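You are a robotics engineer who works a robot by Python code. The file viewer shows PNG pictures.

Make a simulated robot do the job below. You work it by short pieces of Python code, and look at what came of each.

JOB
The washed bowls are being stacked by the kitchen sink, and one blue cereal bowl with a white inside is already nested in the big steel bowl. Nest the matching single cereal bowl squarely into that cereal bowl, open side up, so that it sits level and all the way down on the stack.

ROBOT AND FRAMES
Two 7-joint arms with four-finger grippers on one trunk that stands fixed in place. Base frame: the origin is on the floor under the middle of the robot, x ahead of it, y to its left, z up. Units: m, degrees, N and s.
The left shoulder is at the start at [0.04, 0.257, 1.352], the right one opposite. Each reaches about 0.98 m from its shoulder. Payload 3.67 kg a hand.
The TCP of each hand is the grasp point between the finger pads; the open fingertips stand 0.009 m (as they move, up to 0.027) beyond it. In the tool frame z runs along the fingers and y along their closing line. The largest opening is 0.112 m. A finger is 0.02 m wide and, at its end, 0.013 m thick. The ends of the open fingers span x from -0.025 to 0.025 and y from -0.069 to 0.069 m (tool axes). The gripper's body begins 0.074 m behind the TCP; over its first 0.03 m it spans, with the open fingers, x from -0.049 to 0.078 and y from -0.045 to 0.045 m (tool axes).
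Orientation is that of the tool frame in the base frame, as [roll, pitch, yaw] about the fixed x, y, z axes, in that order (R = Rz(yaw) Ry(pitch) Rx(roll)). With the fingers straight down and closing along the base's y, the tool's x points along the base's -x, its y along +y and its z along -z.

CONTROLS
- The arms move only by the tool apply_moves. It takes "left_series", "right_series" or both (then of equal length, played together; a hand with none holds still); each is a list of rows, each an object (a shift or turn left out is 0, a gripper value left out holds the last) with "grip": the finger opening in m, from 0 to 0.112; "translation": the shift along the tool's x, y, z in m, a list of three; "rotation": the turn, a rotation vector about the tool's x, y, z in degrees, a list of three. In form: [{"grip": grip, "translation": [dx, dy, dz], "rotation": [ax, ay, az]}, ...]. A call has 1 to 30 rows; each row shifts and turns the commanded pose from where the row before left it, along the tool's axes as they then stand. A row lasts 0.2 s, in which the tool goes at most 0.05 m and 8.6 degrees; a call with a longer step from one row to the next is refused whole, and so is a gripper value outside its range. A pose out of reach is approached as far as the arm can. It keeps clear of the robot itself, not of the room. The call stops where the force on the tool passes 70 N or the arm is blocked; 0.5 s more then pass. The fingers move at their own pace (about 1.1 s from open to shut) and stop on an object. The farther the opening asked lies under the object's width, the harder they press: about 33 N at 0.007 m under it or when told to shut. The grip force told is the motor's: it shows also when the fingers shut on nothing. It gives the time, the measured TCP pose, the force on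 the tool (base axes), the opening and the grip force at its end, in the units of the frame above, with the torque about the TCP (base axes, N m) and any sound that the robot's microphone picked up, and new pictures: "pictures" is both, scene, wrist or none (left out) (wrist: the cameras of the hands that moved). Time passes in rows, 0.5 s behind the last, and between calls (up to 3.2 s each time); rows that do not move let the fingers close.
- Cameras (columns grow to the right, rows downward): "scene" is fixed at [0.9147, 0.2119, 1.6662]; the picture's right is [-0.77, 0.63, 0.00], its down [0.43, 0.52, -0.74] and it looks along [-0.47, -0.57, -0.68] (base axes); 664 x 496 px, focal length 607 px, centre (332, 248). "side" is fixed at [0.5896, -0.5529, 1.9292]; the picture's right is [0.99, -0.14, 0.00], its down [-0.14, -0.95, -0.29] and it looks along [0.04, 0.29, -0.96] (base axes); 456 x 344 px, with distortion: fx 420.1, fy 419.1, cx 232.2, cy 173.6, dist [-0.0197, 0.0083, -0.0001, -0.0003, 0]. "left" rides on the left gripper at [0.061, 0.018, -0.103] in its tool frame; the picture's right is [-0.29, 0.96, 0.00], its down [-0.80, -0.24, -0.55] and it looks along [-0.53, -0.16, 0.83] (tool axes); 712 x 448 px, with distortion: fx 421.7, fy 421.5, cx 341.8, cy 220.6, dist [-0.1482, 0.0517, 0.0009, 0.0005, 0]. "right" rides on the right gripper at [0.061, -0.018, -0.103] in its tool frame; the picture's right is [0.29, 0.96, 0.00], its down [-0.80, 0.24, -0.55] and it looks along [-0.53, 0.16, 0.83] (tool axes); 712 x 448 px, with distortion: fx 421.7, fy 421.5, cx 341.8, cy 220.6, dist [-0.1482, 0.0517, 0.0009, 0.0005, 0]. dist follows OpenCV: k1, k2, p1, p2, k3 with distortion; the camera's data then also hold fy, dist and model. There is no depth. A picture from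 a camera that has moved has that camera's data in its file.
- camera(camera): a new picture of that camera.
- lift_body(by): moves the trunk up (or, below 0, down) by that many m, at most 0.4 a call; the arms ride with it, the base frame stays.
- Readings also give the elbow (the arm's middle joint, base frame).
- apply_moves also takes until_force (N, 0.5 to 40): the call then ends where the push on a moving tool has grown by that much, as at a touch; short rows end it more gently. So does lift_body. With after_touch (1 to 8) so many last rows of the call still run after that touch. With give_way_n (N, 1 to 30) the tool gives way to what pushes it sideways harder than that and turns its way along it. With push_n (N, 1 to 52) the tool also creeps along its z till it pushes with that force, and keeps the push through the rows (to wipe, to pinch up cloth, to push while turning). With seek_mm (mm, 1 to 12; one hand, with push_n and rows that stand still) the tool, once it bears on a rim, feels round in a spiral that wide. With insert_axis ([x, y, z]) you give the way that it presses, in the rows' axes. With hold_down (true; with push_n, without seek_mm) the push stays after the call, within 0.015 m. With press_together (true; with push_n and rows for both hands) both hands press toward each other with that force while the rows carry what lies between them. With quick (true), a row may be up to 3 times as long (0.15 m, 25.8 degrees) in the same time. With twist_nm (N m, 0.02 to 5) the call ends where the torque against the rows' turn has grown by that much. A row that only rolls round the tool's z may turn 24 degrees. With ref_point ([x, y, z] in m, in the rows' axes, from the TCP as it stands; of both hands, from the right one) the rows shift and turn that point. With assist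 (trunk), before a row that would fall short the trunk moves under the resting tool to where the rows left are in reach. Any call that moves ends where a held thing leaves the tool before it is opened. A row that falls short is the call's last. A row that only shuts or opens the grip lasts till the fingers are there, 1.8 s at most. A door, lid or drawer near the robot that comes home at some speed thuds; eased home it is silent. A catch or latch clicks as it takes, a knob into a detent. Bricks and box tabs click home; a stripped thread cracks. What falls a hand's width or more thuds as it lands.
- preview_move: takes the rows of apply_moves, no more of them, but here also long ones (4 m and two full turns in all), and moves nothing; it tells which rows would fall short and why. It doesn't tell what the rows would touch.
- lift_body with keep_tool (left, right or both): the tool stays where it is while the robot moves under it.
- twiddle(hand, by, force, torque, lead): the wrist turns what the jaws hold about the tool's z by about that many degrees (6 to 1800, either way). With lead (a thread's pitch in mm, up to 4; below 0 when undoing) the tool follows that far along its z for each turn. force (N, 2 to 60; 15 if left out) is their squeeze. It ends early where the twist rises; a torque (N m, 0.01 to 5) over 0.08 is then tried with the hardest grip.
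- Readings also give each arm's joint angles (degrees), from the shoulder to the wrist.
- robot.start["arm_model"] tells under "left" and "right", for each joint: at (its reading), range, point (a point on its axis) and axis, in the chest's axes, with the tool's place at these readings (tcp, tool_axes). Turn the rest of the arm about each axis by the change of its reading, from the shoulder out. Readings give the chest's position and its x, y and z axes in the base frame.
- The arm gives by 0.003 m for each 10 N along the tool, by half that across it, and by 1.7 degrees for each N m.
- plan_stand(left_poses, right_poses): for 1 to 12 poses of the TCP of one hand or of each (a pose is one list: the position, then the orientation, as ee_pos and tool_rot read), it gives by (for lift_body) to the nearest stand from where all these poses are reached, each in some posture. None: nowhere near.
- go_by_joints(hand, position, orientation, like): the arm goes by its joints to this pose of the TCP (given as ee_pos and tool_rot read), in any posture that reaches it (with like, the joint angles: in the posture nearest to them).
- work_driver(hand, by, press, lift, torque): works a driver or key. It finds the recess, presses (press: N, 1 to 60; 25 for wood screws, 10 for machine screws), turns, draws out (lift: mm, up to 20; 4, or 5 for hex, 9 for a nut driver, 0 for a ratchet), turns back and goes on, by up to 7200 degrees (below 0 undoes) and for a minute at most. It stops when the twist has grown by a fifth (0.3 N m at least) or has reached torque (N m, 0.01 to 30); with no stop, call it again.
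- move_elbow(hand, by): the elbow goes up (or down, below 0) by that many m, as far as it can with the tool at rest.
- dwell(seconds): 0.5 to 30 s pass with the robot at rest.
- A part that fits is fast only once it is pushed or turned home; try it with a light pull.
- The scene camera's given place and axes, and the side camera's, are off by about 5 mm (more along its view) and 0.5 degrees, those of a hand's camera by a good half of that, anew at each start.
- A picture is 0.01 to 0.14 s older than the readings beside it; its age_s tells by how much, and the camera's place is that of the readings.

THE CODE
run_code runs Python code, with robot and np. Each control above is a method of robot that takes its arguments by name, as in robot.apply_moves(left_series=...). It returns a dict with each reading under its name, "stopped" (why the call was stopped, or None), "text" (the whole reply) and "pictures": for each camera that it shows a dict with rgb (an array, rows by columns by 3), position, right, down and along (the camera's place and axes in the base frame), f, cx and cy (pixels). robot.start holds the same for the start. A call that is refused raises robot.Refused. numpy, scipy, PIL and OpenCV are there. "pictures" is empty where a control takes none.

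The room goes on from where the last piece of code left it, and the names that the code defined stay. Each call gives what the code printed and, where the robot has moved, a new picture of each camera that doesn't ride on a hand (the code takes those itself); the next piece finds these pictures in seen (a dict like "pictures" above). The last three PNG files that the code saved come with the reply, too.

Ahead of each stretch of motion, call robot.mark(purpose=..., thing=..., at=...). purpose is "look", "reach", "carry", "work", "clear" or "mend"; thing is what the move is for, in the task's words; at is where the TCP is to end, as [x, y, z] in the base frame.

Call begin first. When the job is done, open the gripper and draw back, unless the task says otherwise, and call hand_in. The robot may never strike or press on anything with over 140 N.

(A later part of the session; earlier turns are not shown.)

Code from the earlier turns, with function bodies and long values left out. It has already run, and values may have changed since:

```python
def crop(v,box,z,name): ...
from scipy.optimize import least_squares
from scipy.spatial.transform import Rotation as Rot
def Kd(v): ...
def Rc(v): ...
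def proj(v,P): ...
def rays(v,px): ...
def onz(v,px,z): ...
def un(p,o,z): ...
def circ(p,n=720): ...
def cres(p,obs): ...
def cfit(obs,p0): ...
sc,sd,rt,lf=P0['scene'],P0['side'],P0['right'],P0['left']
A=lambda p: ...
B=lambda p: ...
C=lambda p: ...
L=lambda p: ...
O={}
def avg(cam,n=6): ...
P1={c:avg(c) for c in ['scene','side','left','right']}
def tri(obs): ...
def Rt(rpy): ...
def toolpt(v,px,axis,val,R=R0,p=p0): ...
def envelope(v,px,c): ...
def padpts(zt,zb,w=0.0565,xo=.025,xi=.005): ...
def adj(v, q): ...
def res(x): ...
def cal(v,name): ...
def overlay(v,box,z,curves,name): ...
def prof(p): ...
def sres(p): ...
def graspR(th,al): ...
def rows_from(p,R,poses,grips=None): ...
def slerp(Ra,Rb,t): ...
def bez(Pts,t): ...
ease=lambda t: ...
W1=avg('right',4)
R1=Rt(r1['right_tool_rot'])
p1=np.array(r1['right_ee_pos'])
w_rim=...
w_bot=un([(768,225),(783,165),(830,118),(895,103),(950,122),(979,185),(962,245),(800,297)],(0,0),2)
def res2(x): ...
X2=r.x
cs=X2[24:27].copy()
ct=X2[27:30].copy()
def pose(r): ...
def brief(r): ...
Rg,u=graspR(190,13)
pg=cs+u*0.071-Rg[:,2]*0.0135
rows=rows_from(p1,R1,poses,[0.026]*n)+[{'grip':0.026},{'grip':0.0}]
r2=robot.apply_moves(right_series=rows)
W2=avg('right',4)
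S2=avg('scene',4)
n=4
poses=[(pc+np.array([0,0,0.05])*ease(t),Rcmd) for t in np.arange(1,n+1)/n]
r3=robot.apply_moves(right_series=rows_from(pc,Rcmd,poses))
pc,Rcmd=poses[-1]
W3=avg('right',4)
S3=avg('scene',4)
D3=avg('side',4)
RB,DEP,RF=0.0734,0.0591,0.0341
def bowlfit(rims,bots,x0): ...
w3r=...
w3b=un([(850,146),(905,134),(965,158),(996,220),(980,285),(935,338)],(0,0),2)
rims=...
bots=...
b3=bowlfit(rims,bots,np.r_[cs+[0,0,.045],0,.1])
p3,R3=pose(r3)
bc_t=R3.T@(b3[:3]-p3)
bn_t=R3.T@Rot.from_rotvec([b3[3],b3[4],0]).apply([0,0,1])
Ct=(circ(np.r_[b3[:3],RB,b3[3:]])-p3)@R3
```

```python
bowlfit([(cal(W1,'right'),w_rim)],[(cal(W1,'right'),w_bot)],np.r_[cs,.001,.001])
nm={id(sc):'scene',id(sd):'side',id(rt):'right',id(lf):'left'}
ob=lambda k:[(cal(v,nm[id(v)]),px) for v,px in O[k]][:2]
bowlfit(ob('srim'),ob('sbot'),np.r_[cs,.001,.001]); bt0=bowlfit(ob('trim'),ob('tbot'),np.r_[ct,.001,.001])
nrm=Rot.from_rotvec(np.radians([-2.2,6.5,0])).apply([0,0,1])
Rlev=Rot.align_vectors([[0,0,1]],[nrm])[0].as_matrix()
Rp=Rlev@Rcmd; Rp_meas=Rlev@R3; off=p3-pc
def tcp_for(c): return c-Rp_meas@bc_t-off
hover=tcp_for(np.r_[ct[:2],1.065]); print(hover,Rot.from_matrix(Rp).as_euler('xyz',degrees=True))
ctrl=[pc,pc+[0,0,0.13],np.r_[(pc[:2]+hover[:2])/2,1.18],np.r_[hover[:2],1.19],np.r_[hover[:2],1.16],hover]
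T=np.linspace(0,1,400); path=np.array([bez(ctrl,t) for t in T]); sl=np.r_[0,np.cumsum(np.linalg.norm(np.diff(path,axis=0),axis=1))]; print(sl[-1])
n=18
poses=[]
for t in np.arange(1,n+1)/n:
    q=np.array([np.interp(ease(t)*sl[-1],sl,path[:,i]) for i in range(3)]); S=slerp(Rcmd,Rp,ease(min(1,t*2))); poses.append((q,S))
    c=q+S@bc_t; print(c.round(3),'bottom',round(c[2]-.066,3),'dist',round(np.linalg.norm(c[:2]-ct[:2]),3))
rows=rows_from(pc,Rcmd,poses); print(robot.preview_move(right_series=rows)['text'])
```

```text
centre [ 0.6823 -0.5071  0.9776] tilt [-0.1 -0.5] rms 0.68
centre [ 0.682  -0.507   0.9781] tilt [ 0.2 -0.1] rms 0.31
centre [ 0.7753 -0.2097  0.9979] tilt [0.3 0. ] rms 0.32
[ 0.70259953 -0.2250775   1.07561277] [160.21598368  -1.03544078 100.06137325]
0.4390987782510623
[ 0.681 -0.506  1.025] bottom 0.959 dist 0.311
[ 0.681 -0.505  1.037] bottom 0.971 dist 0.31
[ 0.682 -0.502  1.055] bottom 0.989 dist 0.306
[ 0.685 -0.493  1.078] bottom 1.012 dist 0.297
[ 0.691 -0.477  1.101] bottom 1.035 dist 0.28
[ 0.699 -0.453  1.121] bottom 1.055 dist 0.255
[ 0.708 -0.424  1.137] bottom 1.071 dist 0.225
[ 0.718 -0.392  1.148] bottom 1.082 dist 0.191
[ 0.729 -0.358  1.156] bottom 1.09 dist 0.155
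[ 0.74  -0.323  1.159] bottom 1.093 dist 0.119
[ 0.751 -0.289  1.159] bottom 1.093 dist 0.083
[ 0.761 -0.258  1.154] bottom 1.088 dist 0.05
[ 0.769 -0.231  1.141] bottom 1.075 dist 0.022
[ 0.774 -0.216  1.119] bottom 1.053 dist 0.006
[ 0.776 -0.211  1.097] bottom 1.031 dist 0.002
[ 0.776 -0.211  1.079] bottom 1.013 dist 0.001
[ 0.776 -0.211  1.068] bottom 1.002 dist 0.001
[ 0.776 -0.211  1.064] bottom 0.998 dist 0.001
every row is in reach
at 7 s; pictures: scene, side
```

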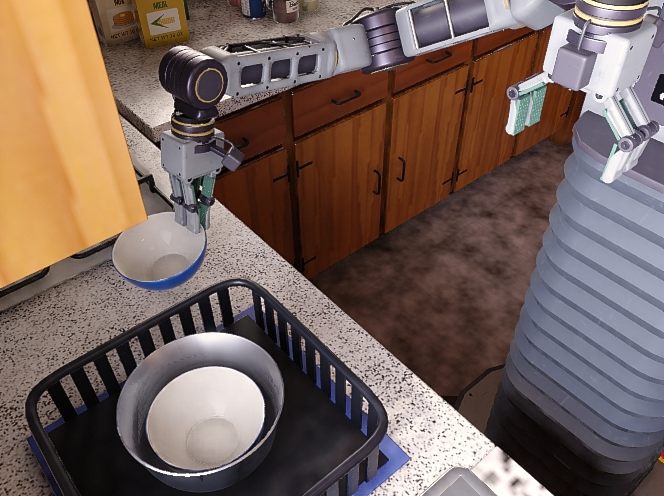

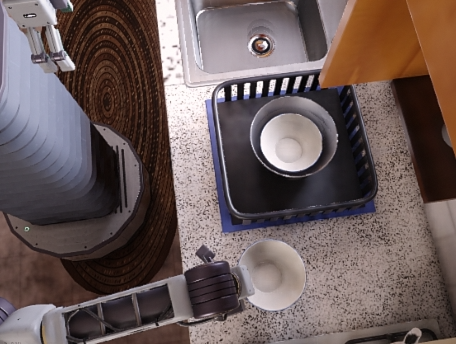

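```python
robot.mark(purpose='carry',thing='single cereal bowl',at=tcp_for(ct+[0,0,.017]).round(4).tolist())
r4=robot.apply_moves(right_series=rows); brief(r4); pc,Rcmd=poses[-1]; print(pc)
W4=avg('right',4); crop(W4,(0,0,712,448),2,'b.png')
S4=avg('scene',4); crop(S4,(100,270,320,496),5,'a.png')
D4=avg('side',4); crop(D4,(240,80,350,190),8,'c.png')
```

```text
{'stopped': None, 't': 11.2, 'right_ee_pos': [0.7044, -0.2254, 1.0752], 'right_tool_rot': [160.3, -1.3, 100.1], 'right_ft_force': [0.7, -0.2, -3.5], 'right_moment': [-0.04, 0.23, -0.01], 'right_gripper_width': 0.0085, 'right_grip_force': 32.2, 'right_joint angles': [47.2, 30.3, -35.9, 87.3, 43.6, -92.3, 110.0], 'right_elbow': [0.2856, -0.4179, 1.1574], "right joints allow a turn about the tool's z of": [100.0, -290.0]}
[ 0.70259953 -0.2250775   1.07561277]
at 11 s; pictures: scene, side, b.png, a.png, c.png
```

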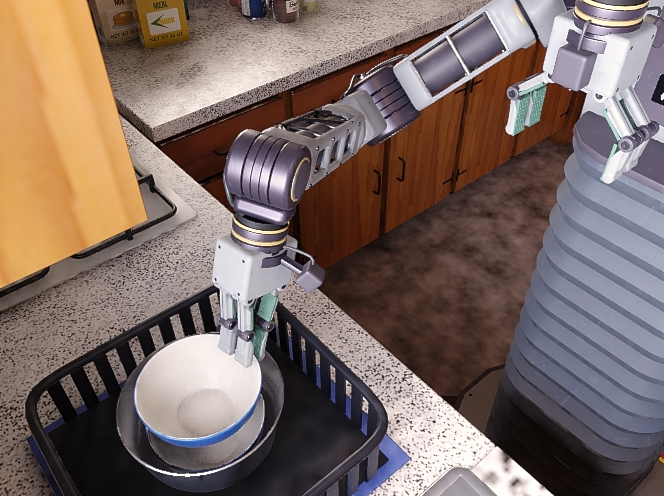

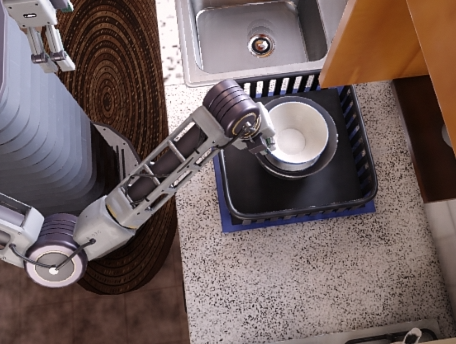

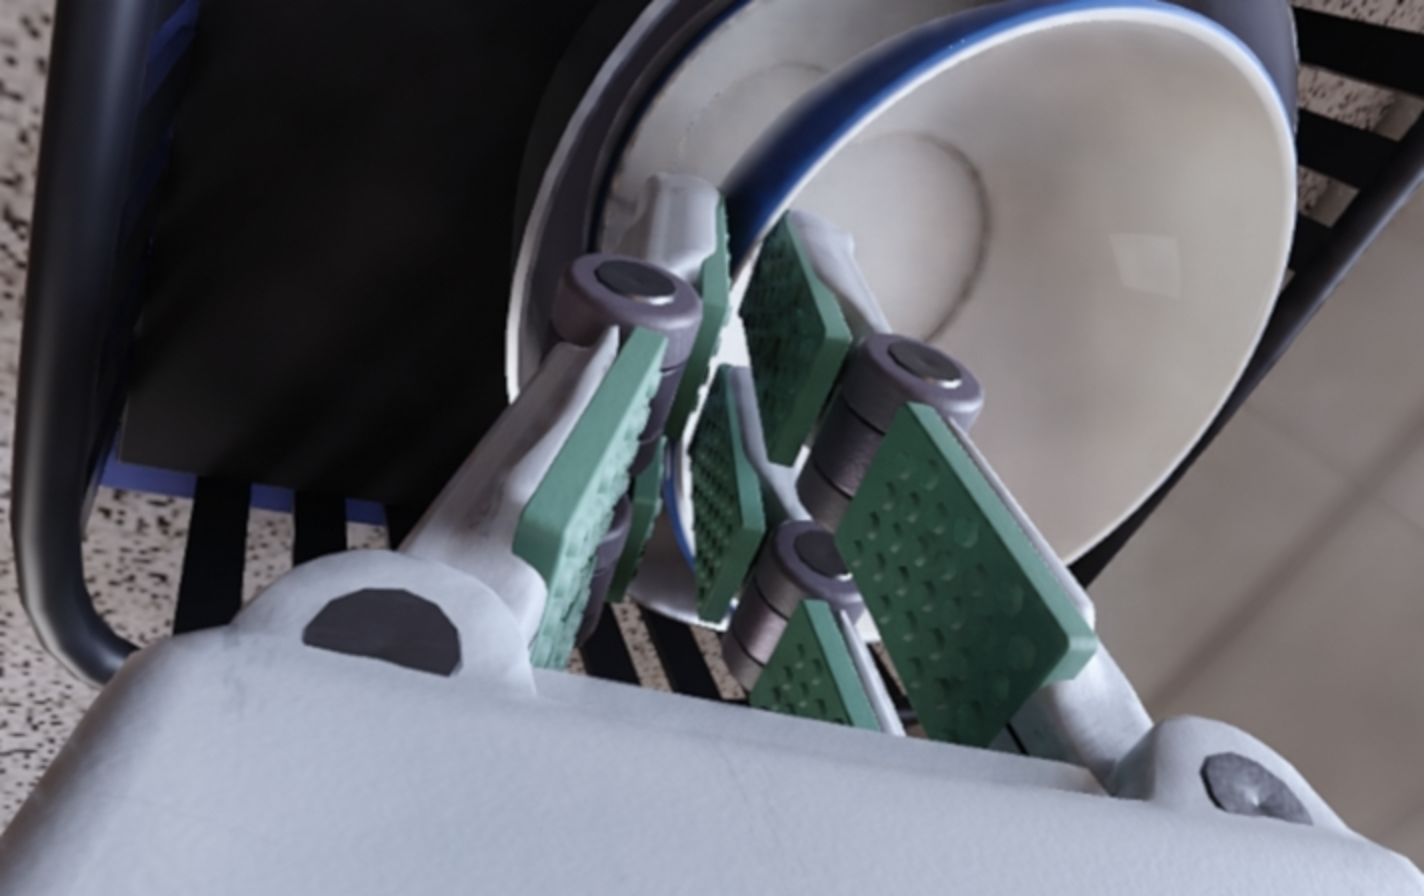

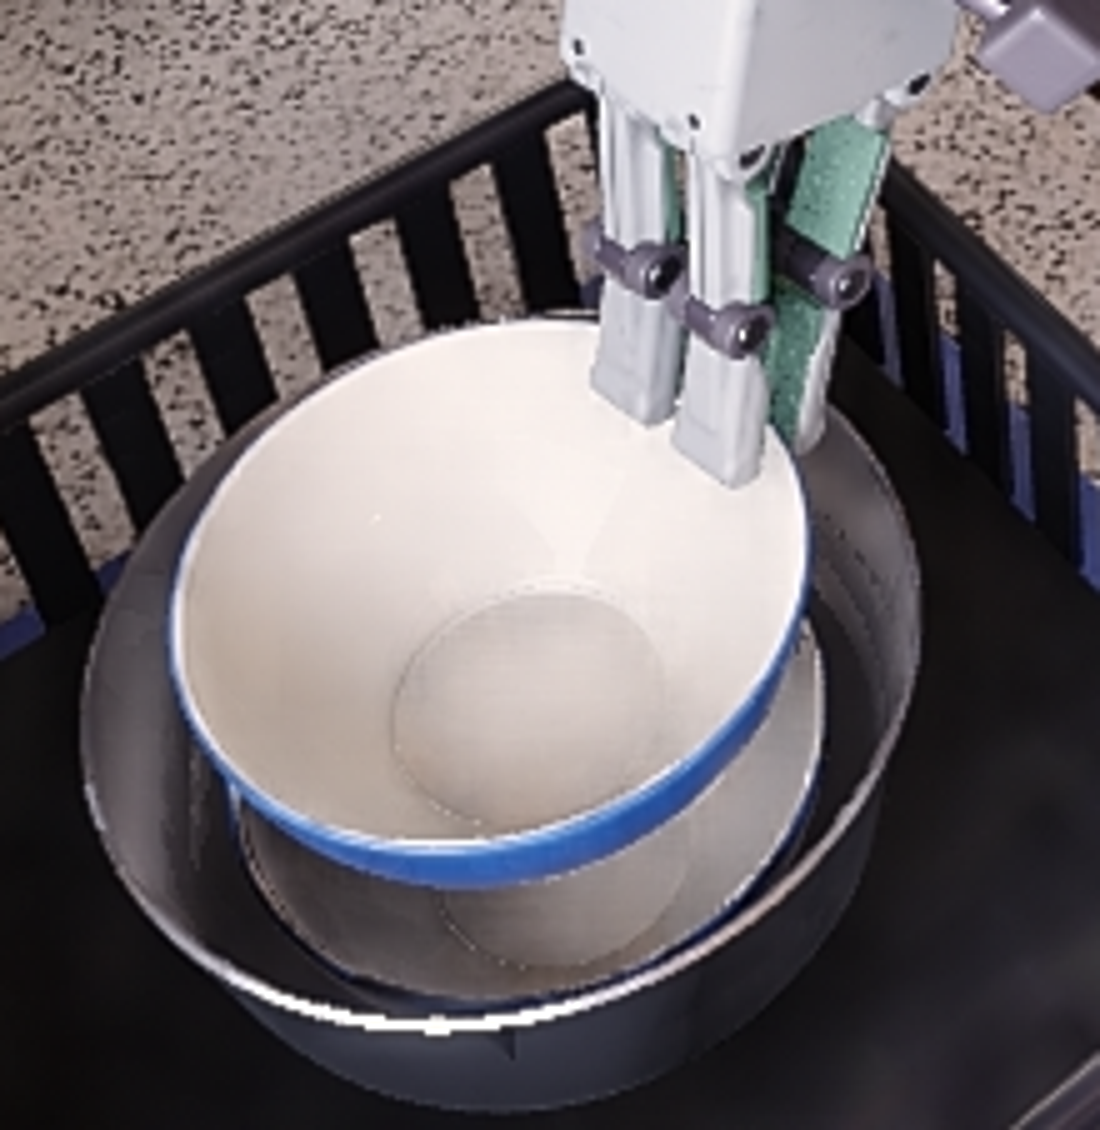

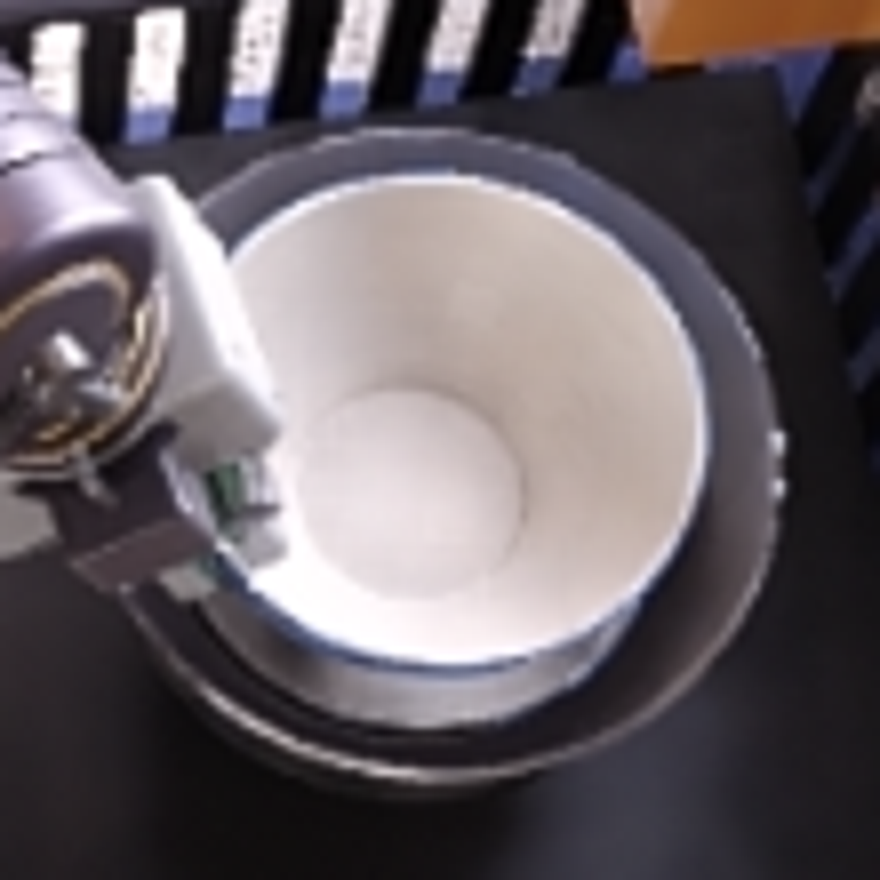

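```python
rims=[(cal(S4,'scene'),un([(176,630),(195,520),(260,430),(360,360),(480,324),(590,321),(785,440),(807,530),(790,620),(730,715),(630,795),(520,835),(410,845),(300,820),(225,760),(187,695)],(100,270),5)),(cal(D4,'side'),un([(235,255),(320,195),(440,173),(570,208),(665,300),(706,430),(670,555),(570,640),(450,666),(330,645),(255,595)],(240,80),8))]
bots=[(cal(S4,'scene'),un([(392,720),(420,645),(480,603),(550,592),(625,615),(665,690),(420,785),(480,820)],(100,270),5)),(cal(D4,'side'),un([(525,492),(412,388),(412,598),(330,420),(495,565),(490,420)],(240,80),8))]
b4=bowlfit(rims,bots,np.r_[ct[:2],1.064,.001,.001]); bowlfit(rims[:1],bots[:1],b4); bowlfit(ob('trim')[:1],ob('tbot')[:1],bt0)
st=np.r_[X2[39:41],X2[33],X2[34]]
v=cal(W4,'right')
overlay(v,(200,0,712,340),3,[(circ(np.r_[b4[:3],RB,b4[3:]],90),'red'),(circ(np.r_[ct,RB],120),'yellow'),(circ(st,160),'cyan')],'b.png')
p4,R4=pose(r4)
print('knuckle in tool (scene)',toolpt(cal(S4,'scene'),un([(848,282),(748,328)],(100,270),5),0,0.026,R4,p4))
print('knuckle in tool (wrist)',toolpt(v,un([(636,277),(925,360)],(0,0),2),0,0.026,R4,p4))
```

```text
centre [ 0.7739 -0.2114  1.0629] tilt [ 0.  -0.1] rms 0.38
centre [ 0.7743 -0.2098  1.0652] tilt [ 0.3 -0.1] rms 0.41
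centre [ 0.7754 -0.2096  0.9982] tilt [0.3 0.2] rms 0.3
knuckle in tool (scene) [[ 0.026  -0.0194 -0.026 ]
 [ 0.026   0.0146 -0.0267]]
knuckle in tool (wrist) [[ 0.026  -0.0188 -0.0197]
 [ 0.026   0.017  -0.0201]]
at 11 s; pictures: b.png
```

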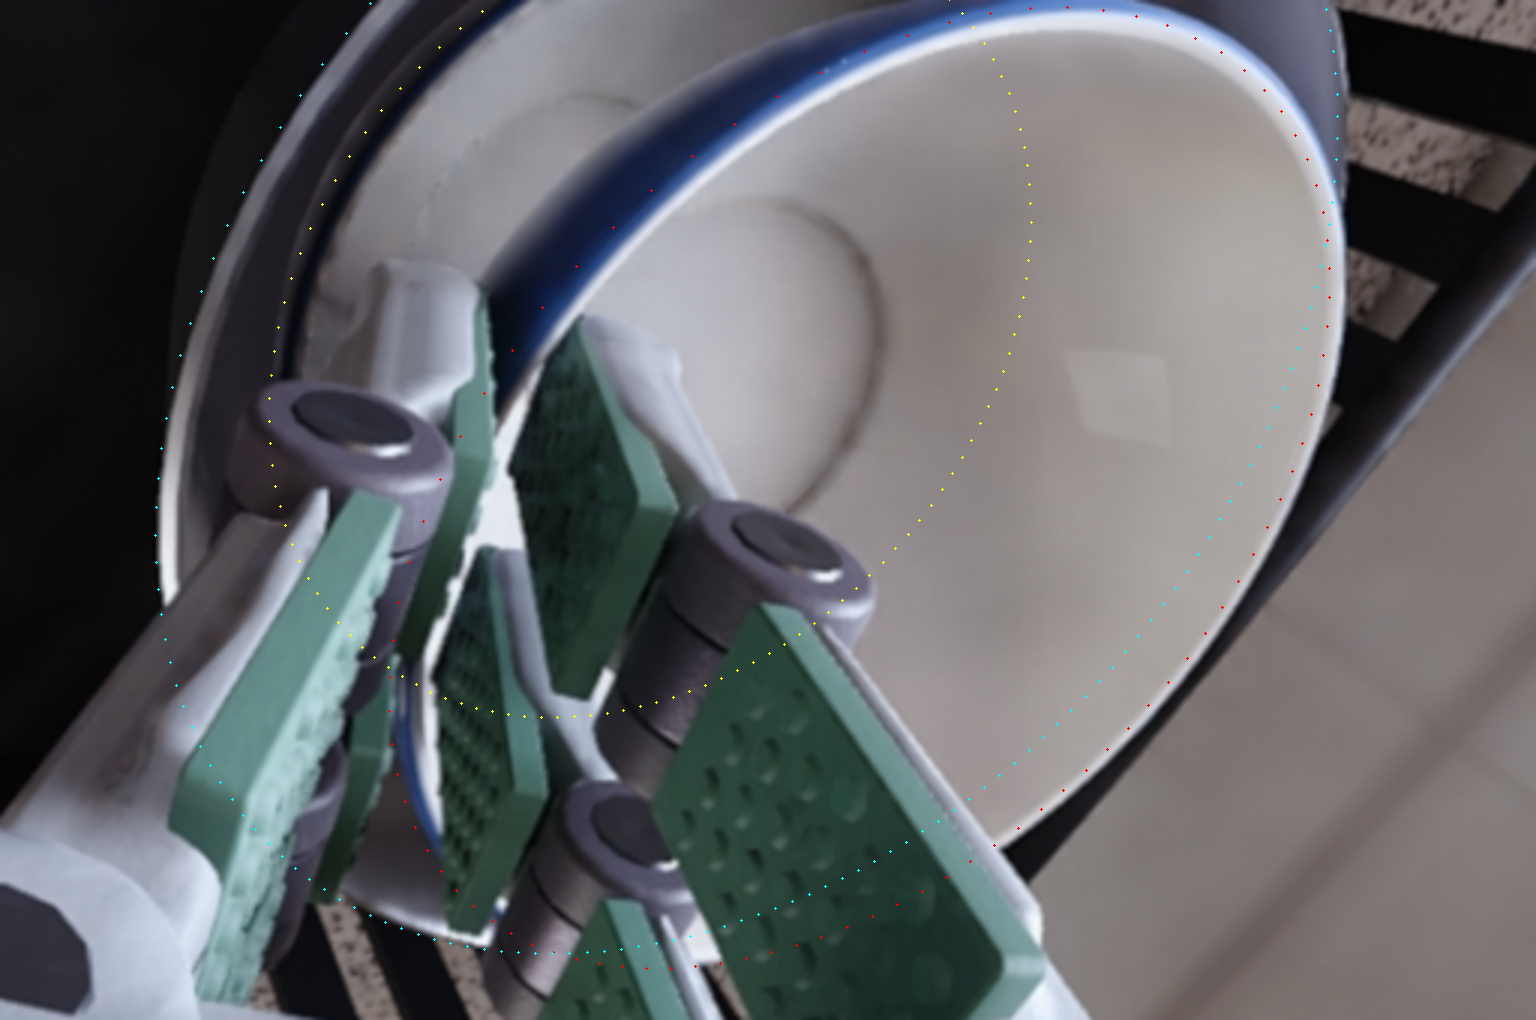

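```python
dz=np.cumsum([.005]*7+[.003]+[.0015]*11)
poses=[(pc+np.r_[np.array([.0022,.0012])*min(1,d/.025),-d],Rcmd) for d in dz]
robot.mark(purpose='carry',thing='single cereal bowl',at=poses[-3][0].round(4).tolist())
r5=robot.apply_moves(right_series=rows_from(pc,Rcmd,poses),until_force=2.5); brief(r5); print(r5['text'][:300])
p5,R5=pose(r5); print(p5-p4, 'offset',b4[2]+p5[2]-p4[2]-ct[2])
W5=avg('right',4); crop(W5,(0,0,712,448),2,'b.png')
S5=avg('scene',4); crop(S5,(100,270,320,496),5,'a.png')
D5=avg('side',4); crop(D5,(240,80,350,190),8,'c.png')
```

```text
{'stopped': "stopped in row 8 (right hand): the force on the tool changed by as much as was asked; the commanded pose now lies on the row's line, as far along as the tool got", 't': 13.3, 'right_ee_pos': [0.7063, -0.2221, 1.0441], 'right_tool_rot': [160.3, -1.4, 100.3], 'right_ft_force': [0.7, -0.2, -4.4], 'right_moment': [-0.01, 0.24, -0.02], 'right_gripper_width': 0.0085, 'right_grip_force': 33.1, 'right_joint angles': [45.2, 29.6, -36.5, 85.7, 42.1, -89.2, 109.5], 'right_elbow': [0.2824, -0.4163, 1.1487], "right joints allow a turn about the tool's z of": [100.0, -290.0]}
t: 13.3
left_ee_pos: [0.3469, -0.0616, 1.2882]
left_tool_rot: [179.9, -0.1, -179.9]
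left_ft_force: [0.1, 0.0, 0.9]
left_moment: [0.02, 0.01, 0.03]
left_gripper_width: 0.112
left_grip_force: 0.1
left_joint angles: [109.5, 18.5, -83.3, 114.2, -67.9, 93.8, -82.4]
left_elbow: [0.3633, 0.3381, 1.4708]
ri
[ 0.0019  0.0033 -0.0311] offset 0.03402377414203961
at 13 s; pictures: scene, side, b.png, a.png, c.png
```

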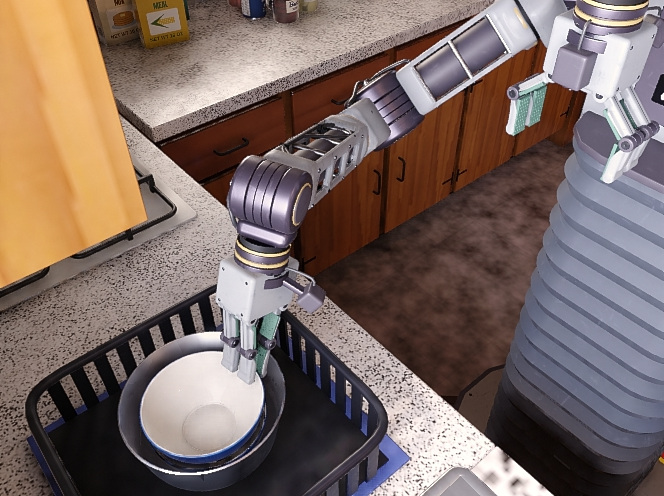

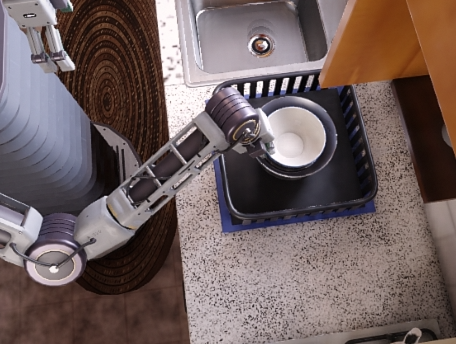

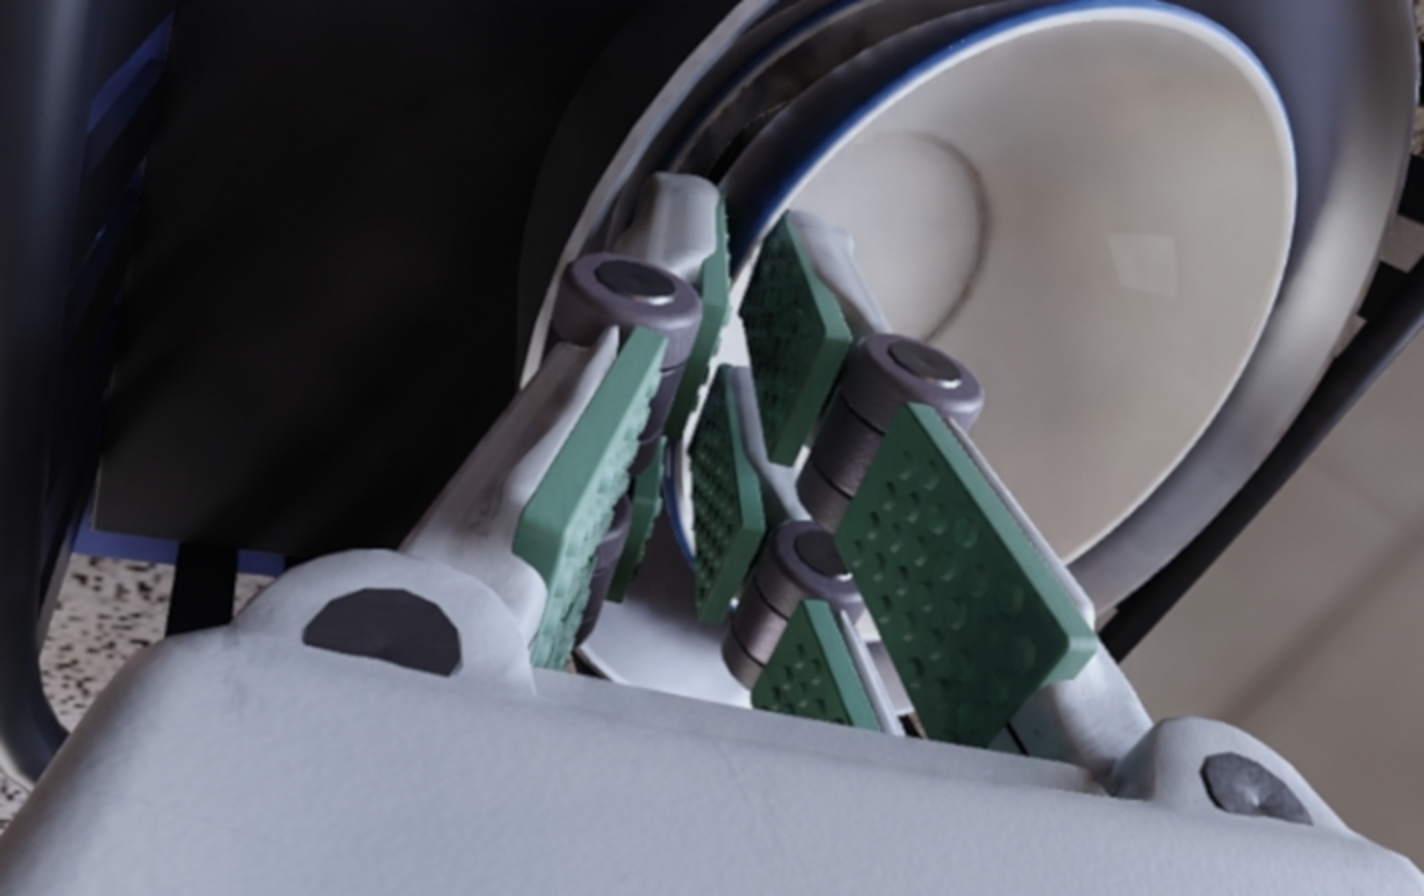

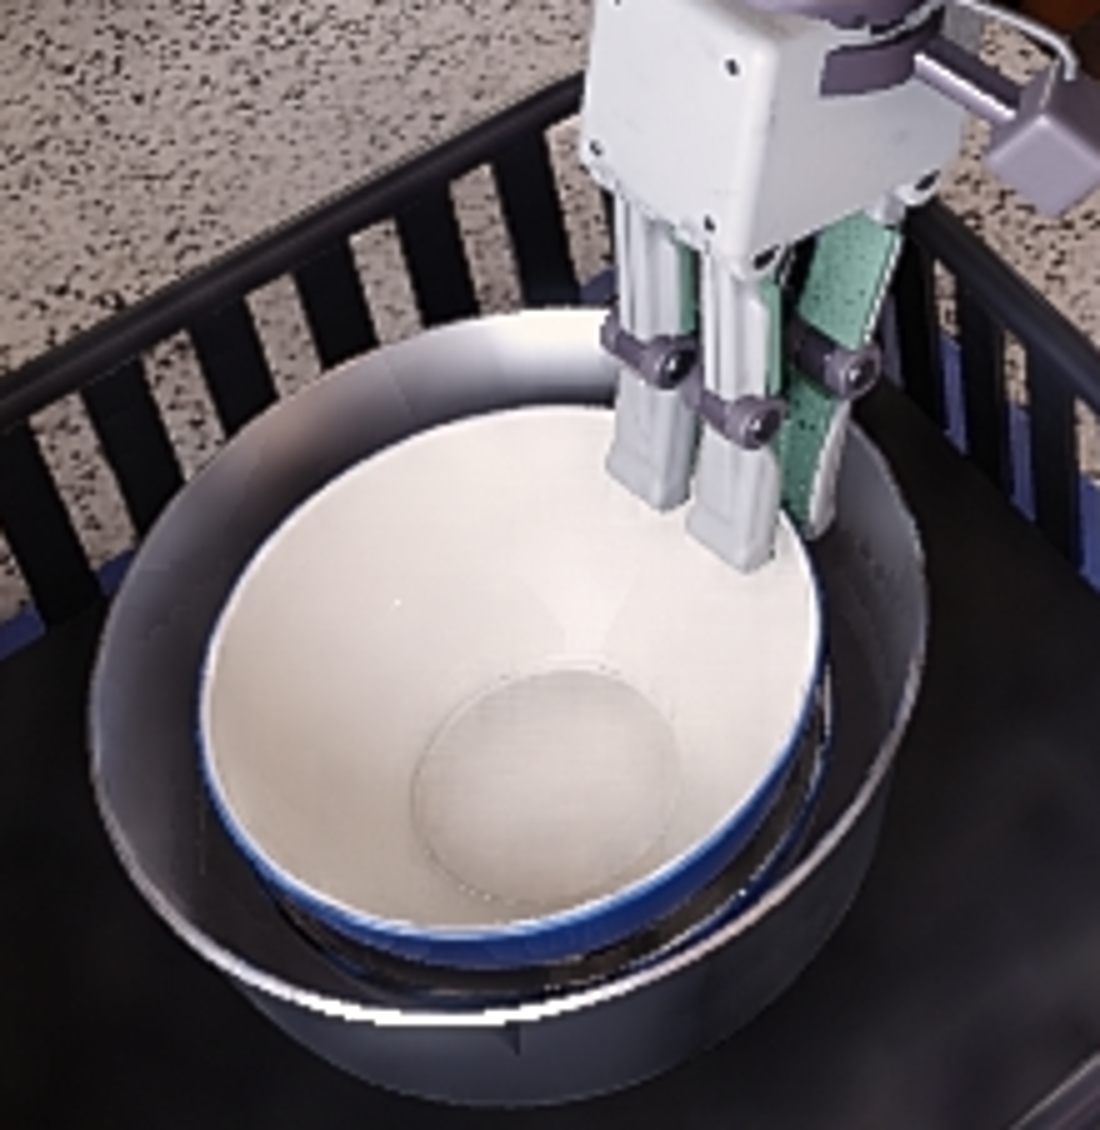

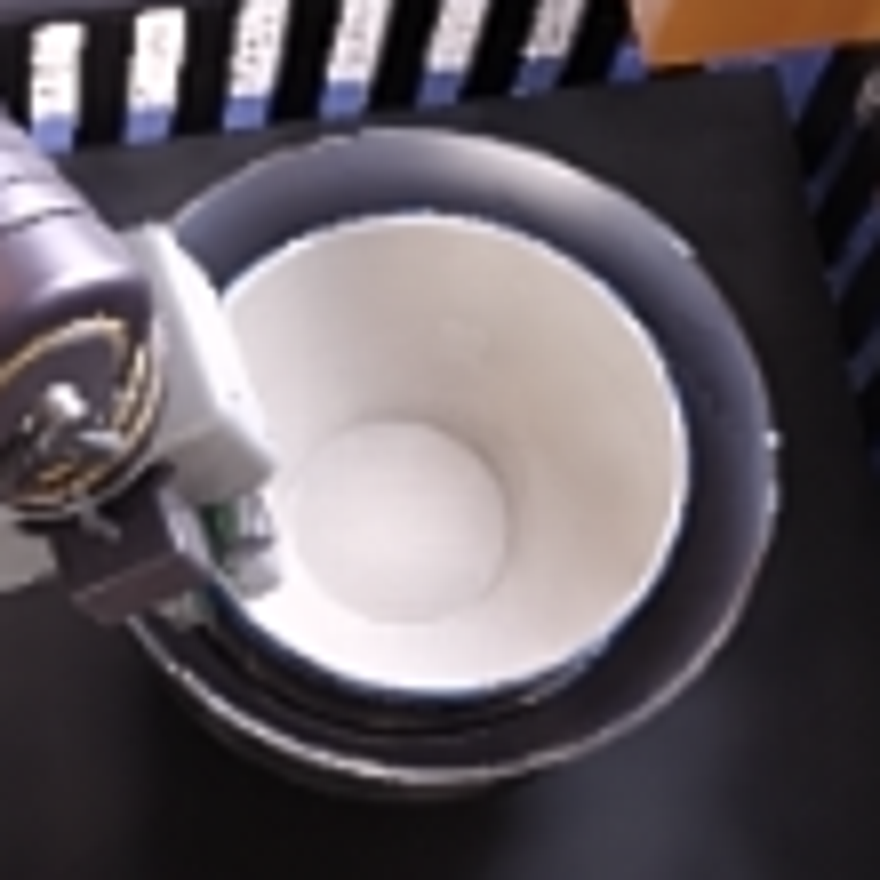

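```python
from scipy.ndimage import map_coordinates, gaussian_filter
v=cal(S5,'scene'); vd=cal(D5,'side')
rims=[(v,un([(206,710),(225,610),(290,505),(390,443),(500,410),(600,407),(795,530),(818,620),(803,705),(745,800),(650,880),(540,922),(440,931),(330,908),(252,850),(216,780)],(100,270),5)),(vd,un([(225,293),(310,235),(430,213),(555,248),(650,340),(686,465),(650,585),(555,665),(435,692),(320,668),(245,612)],(240,80),8))]
bots=[(v,un([(413,795),(438,725),(500,680),(570,668),(640,690),(680,765),(440,862),(495,898)],(100,270),5))]
b5=bowlfit(rims,bots,np.r_[ct[:2],1.03,.001,.001])
s4=un([(83,750),(100,620),(180,485),(280,400),(860,440),(905,510),(920,610),(895,735),(820,860),(700,950),(570,1008),(440,1027),(300,1005),(200,955),(120,860)],(100,270),5)
s5=un([(92,740),(108,615),(185,485),(285,398),(560,309),(440,325),(868,438),(913,508),(928,605),(902,730),(826,855),(705,946),(575,1003),(445,1022),(305,1000),(208,950),(128,855)],(100,270),5)
for px in (s4,s5):
    r=least_squares(lambda q:cres(np.r_[q[:3],st[3],q[3:]],[(v,px)]),np.r_[st[:3],.001,.001],x_scale=.01); print(r.x[:3].round(4),np.degrees(r.x[3:]).round(1),r.fun.std().round(2))
g=lambda S:S['rgb'].astype(float).mean(2)
a,b=g(P1['scene']),g(S5)
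im=np.dstack([a,b,b]); im=(255*(im/255)**.55).astype(np.uint8)
crop({'rgb':im},(100,310,320,496),5,'a.png')
for W,nme in((W4,'b.png'),(W5,'c.png')):
    crop({'rgb':(255*(W['rgb']/255.)**.5).astype(np.uint8)},(230,0,500,260),4,nme)
```

```text
centre [ 0.7757 -0.2085  1.0318] tilt [-0.1  0.2] rms 0.41
[ 0.7761 -0.207   1.0404] [-0.1 -0.2] 0.32
[ 0.7742 -0.2068  1.0406] [-0. -0.] 0.31
at 13 s; pictures: a.png, b.png, c.png
```

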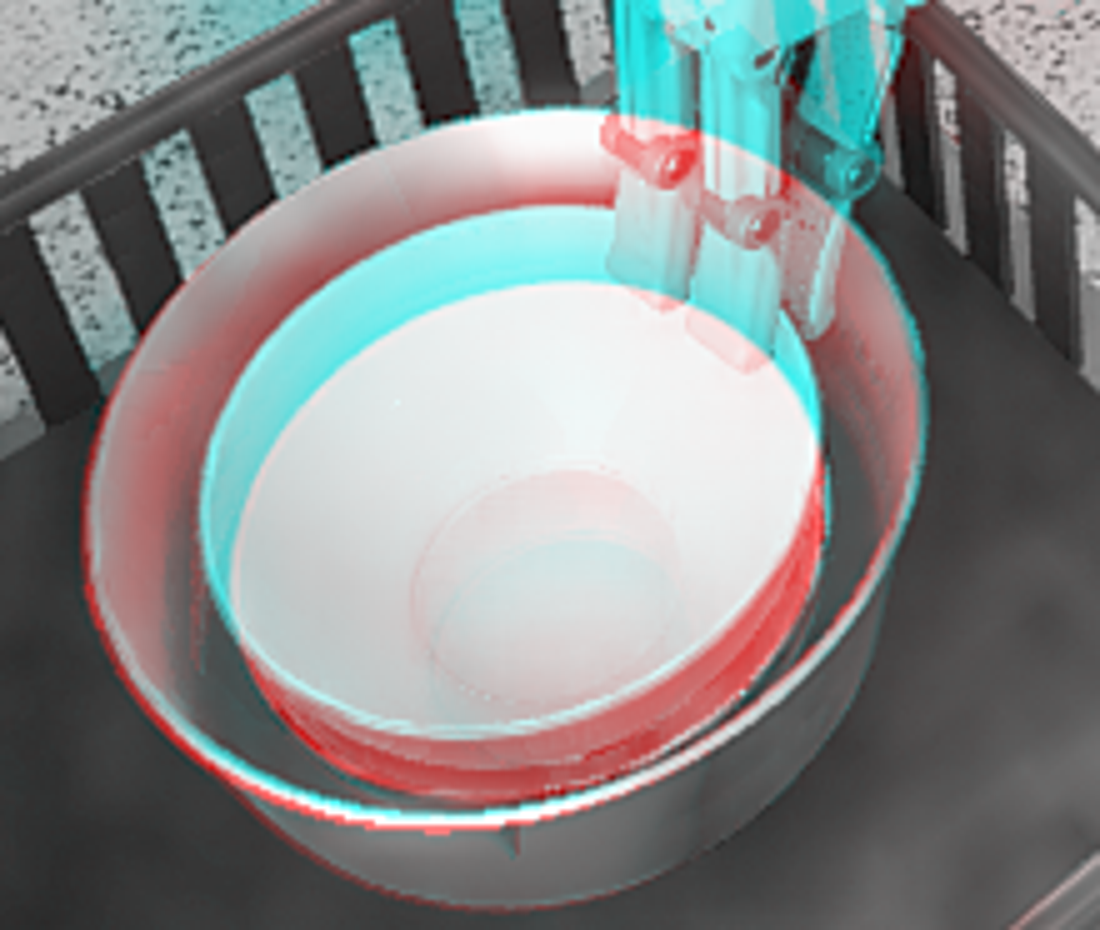

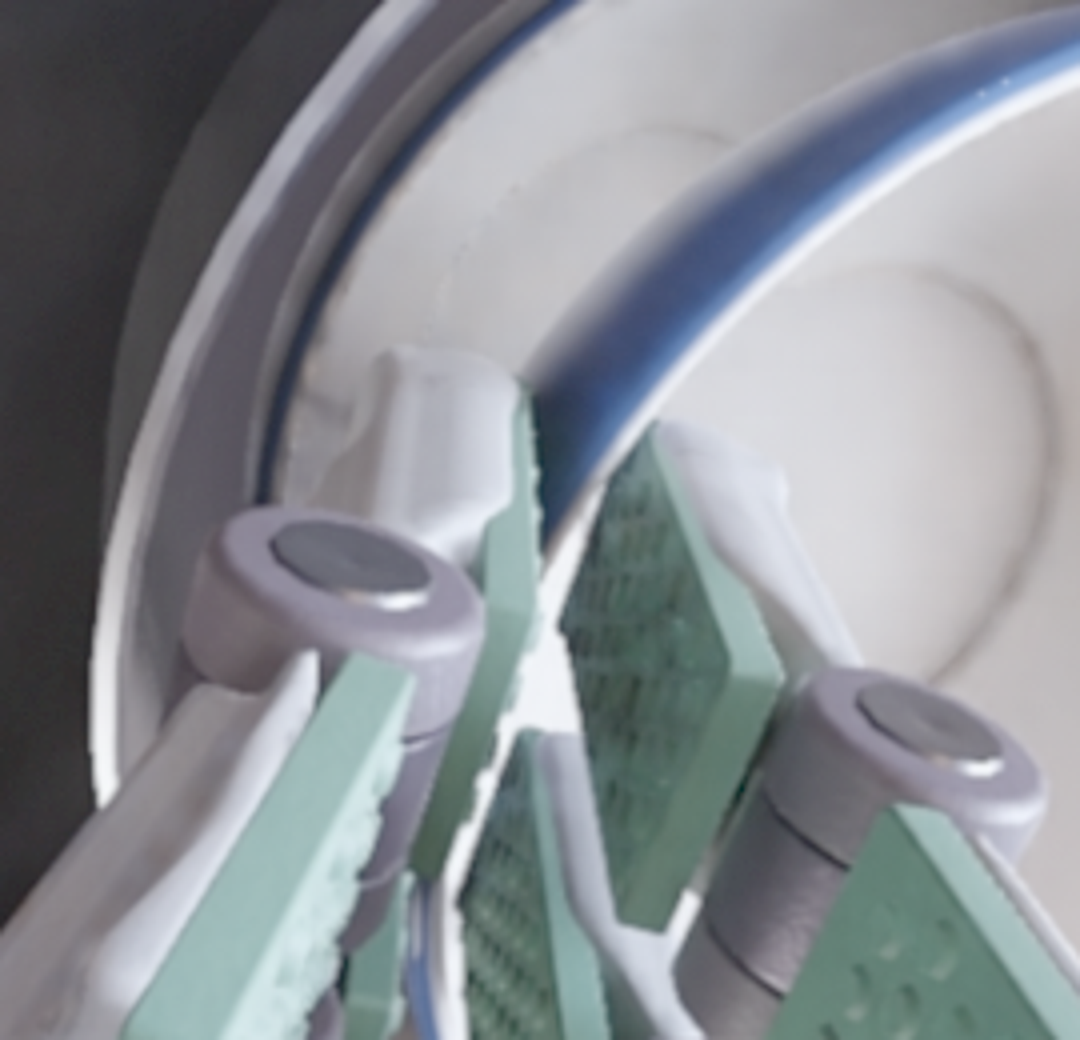

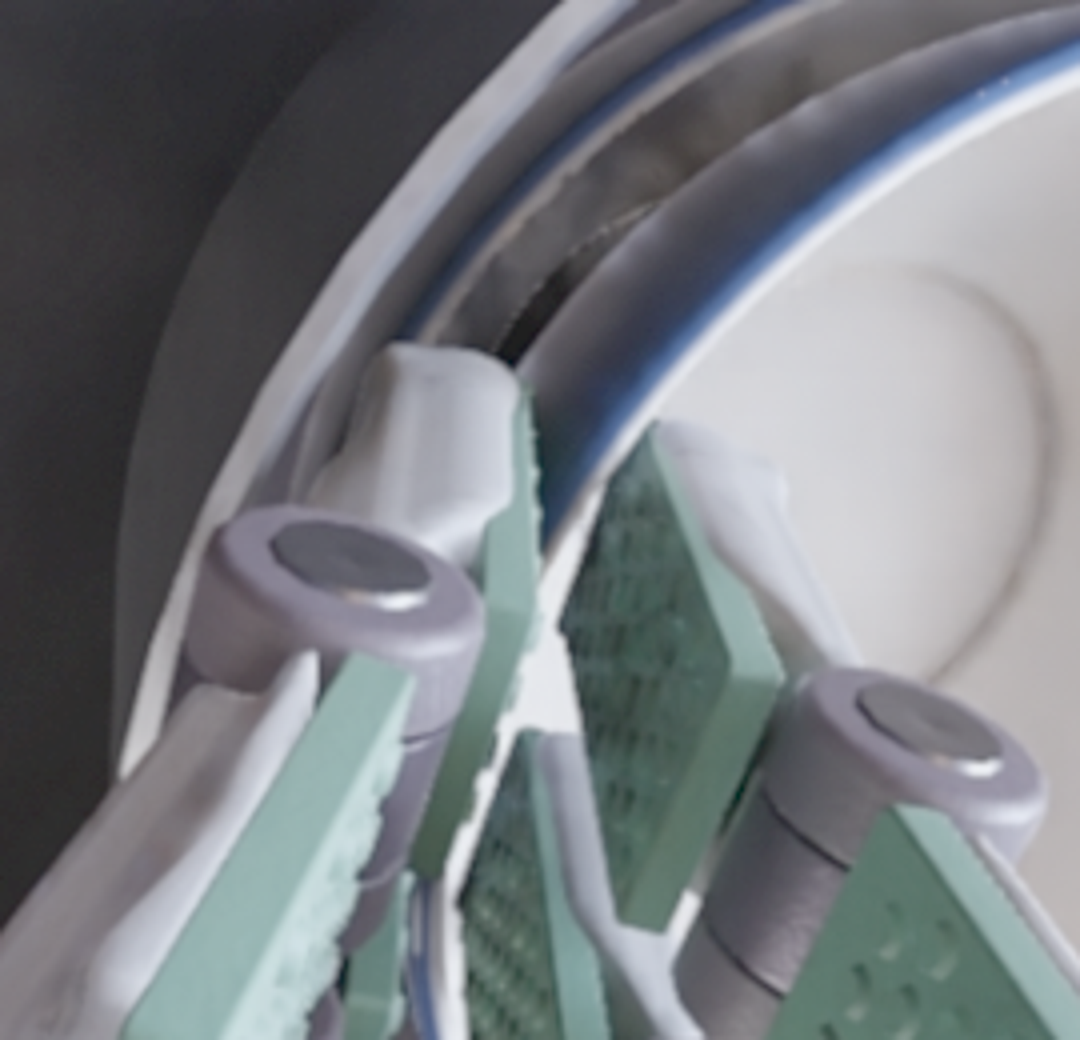

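```python
st5=st+np.array([-0.0019,0.0002,0,0]); ct5=ct+np.array([-0.0019,0.0002,0])
d2=np.arange(0,0.121,0.01)
for vv,px,c in [(v,un([(240,795),(330,862),(420,896),(510,906),(620,890),(740,820),(830,700),(885,560)],(100,310),5),np.array([0.7742,-0.2068,1.0406])),(cal(lf,'left'),un([(530,715),(565,660),(610,630),(660,622),(720,640),(765,680),(785,725)],(0,0),2),st[:3])]:
    print(np.array([np.linalg.norm(onz(vv,px,c[2]-d)[:,:2]-c[:2],axis=1).min() for d in d2]).round(3))
w4,w5=cal(W4,'right'),cal(W5,'right')
o=[(w4,np.r_[un([(400,0),(290,140),(205,290),(135,480),(103,680),(105,795)],(230,0),4),un([(1293,10),(1299,70),(640,606),(700,625),(875,642)],(0,0),2)]),(w5,np.r_[un([(580,0),(455,135),(355,260),(270,400),(205,540),(135,750)],(230,0),4),un([(1414,20),(1418,100),(1398,215),(1358,310),(1295,410),(1200,520),(1120,600),(585,655)],(0,0),2)])]
r=least_squares(lambda q:cres(np.r_[q,st[3]],o[:1]).tolist()+cres(np.r_[q+[-.0019,.0002,0],st[3]],o[1:]).tolist(),st[:3],x_scale=.01); sw=r.x+[-.0019,.0002,0]; print('steel by wrist',sw.round(4),r.fun.round(1))
Ct=(circ(np.r_[sw,st[3]-.0015])-p5)@R5; m=Ct[:,1]<0
for xx in (-.025,0,.025): print(Ct[m][np.argmin(abs(Ct[m][:,0]-xx))].round(4))
lo=[(w4,un([(590,0),(480,90),(380,215),(310,350),(275,490)],(230,0),4)),(w5,un([(800,0),(680,75),(560,178),(470,285),(428,340)],(230,0),4))]
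r=least_squares(lambda q:cres(np.r_[q,sw[2]-.0405,RB],lo[:1]).tolist()+cres(np.r_[q+[-.0019,.0002],sw[2]-.0405,RB],lo[1:]).tolist(),ct[:2],x_scale=.01); print('lower by wrist',(r.x+[-.0019,.0002]).round(4),r.fun.round(1))
w5r=un([(735,285),(765,228),(820,155),(900,83),(990,30),(1080,7),(1160,8),(1228,40),(1277,105),(1295,190),(1282,290),(1237,400),(1168,490),(1080,558),(675,470),(681,530)],(0,0),2)
bowlfit([(w5,w5r)],None,b5)
```

```text
[0.098 0.095 0.092 0.089 0.087 0.086 0.083 0.079 0.076 0.073 0.069 0.064 0.059]
[0.104 0.098 0.095 0.093 0.093 0.089 0.085 0.08  0.071 0.064 0.054 0.044 0.033]
steel by wrist [ 0.7749 -0.2085  1.0386] [-1.5 -1.  -1.  -1.3 -1.4 -1.2  2.6  2.3 -0.  -1.7 10.   0.6  0.4  1.5  1.4  1.   2.1 -2.7 -0.7  1.3  0.3 -1.8 -3.6 -0.4 -0.9]
[-0.0253 -0.0239 -0.0033]
[-0.0002 -0.0275 -0.004 ]
[ 0.025  -0.0249 -0.0024]
lower by wrist [ 0.7771 -0.2086] [-0.3 -0.1 -0.1  0.4  0.2  1.  -0.3 -0.5 -0.6  0.5]
centre [ 0.7771 -0.2081  1.0333] tilt [-1.4 -0.4] rms 1.62
at 13 s; pictures: none, as the robot has not moved
```

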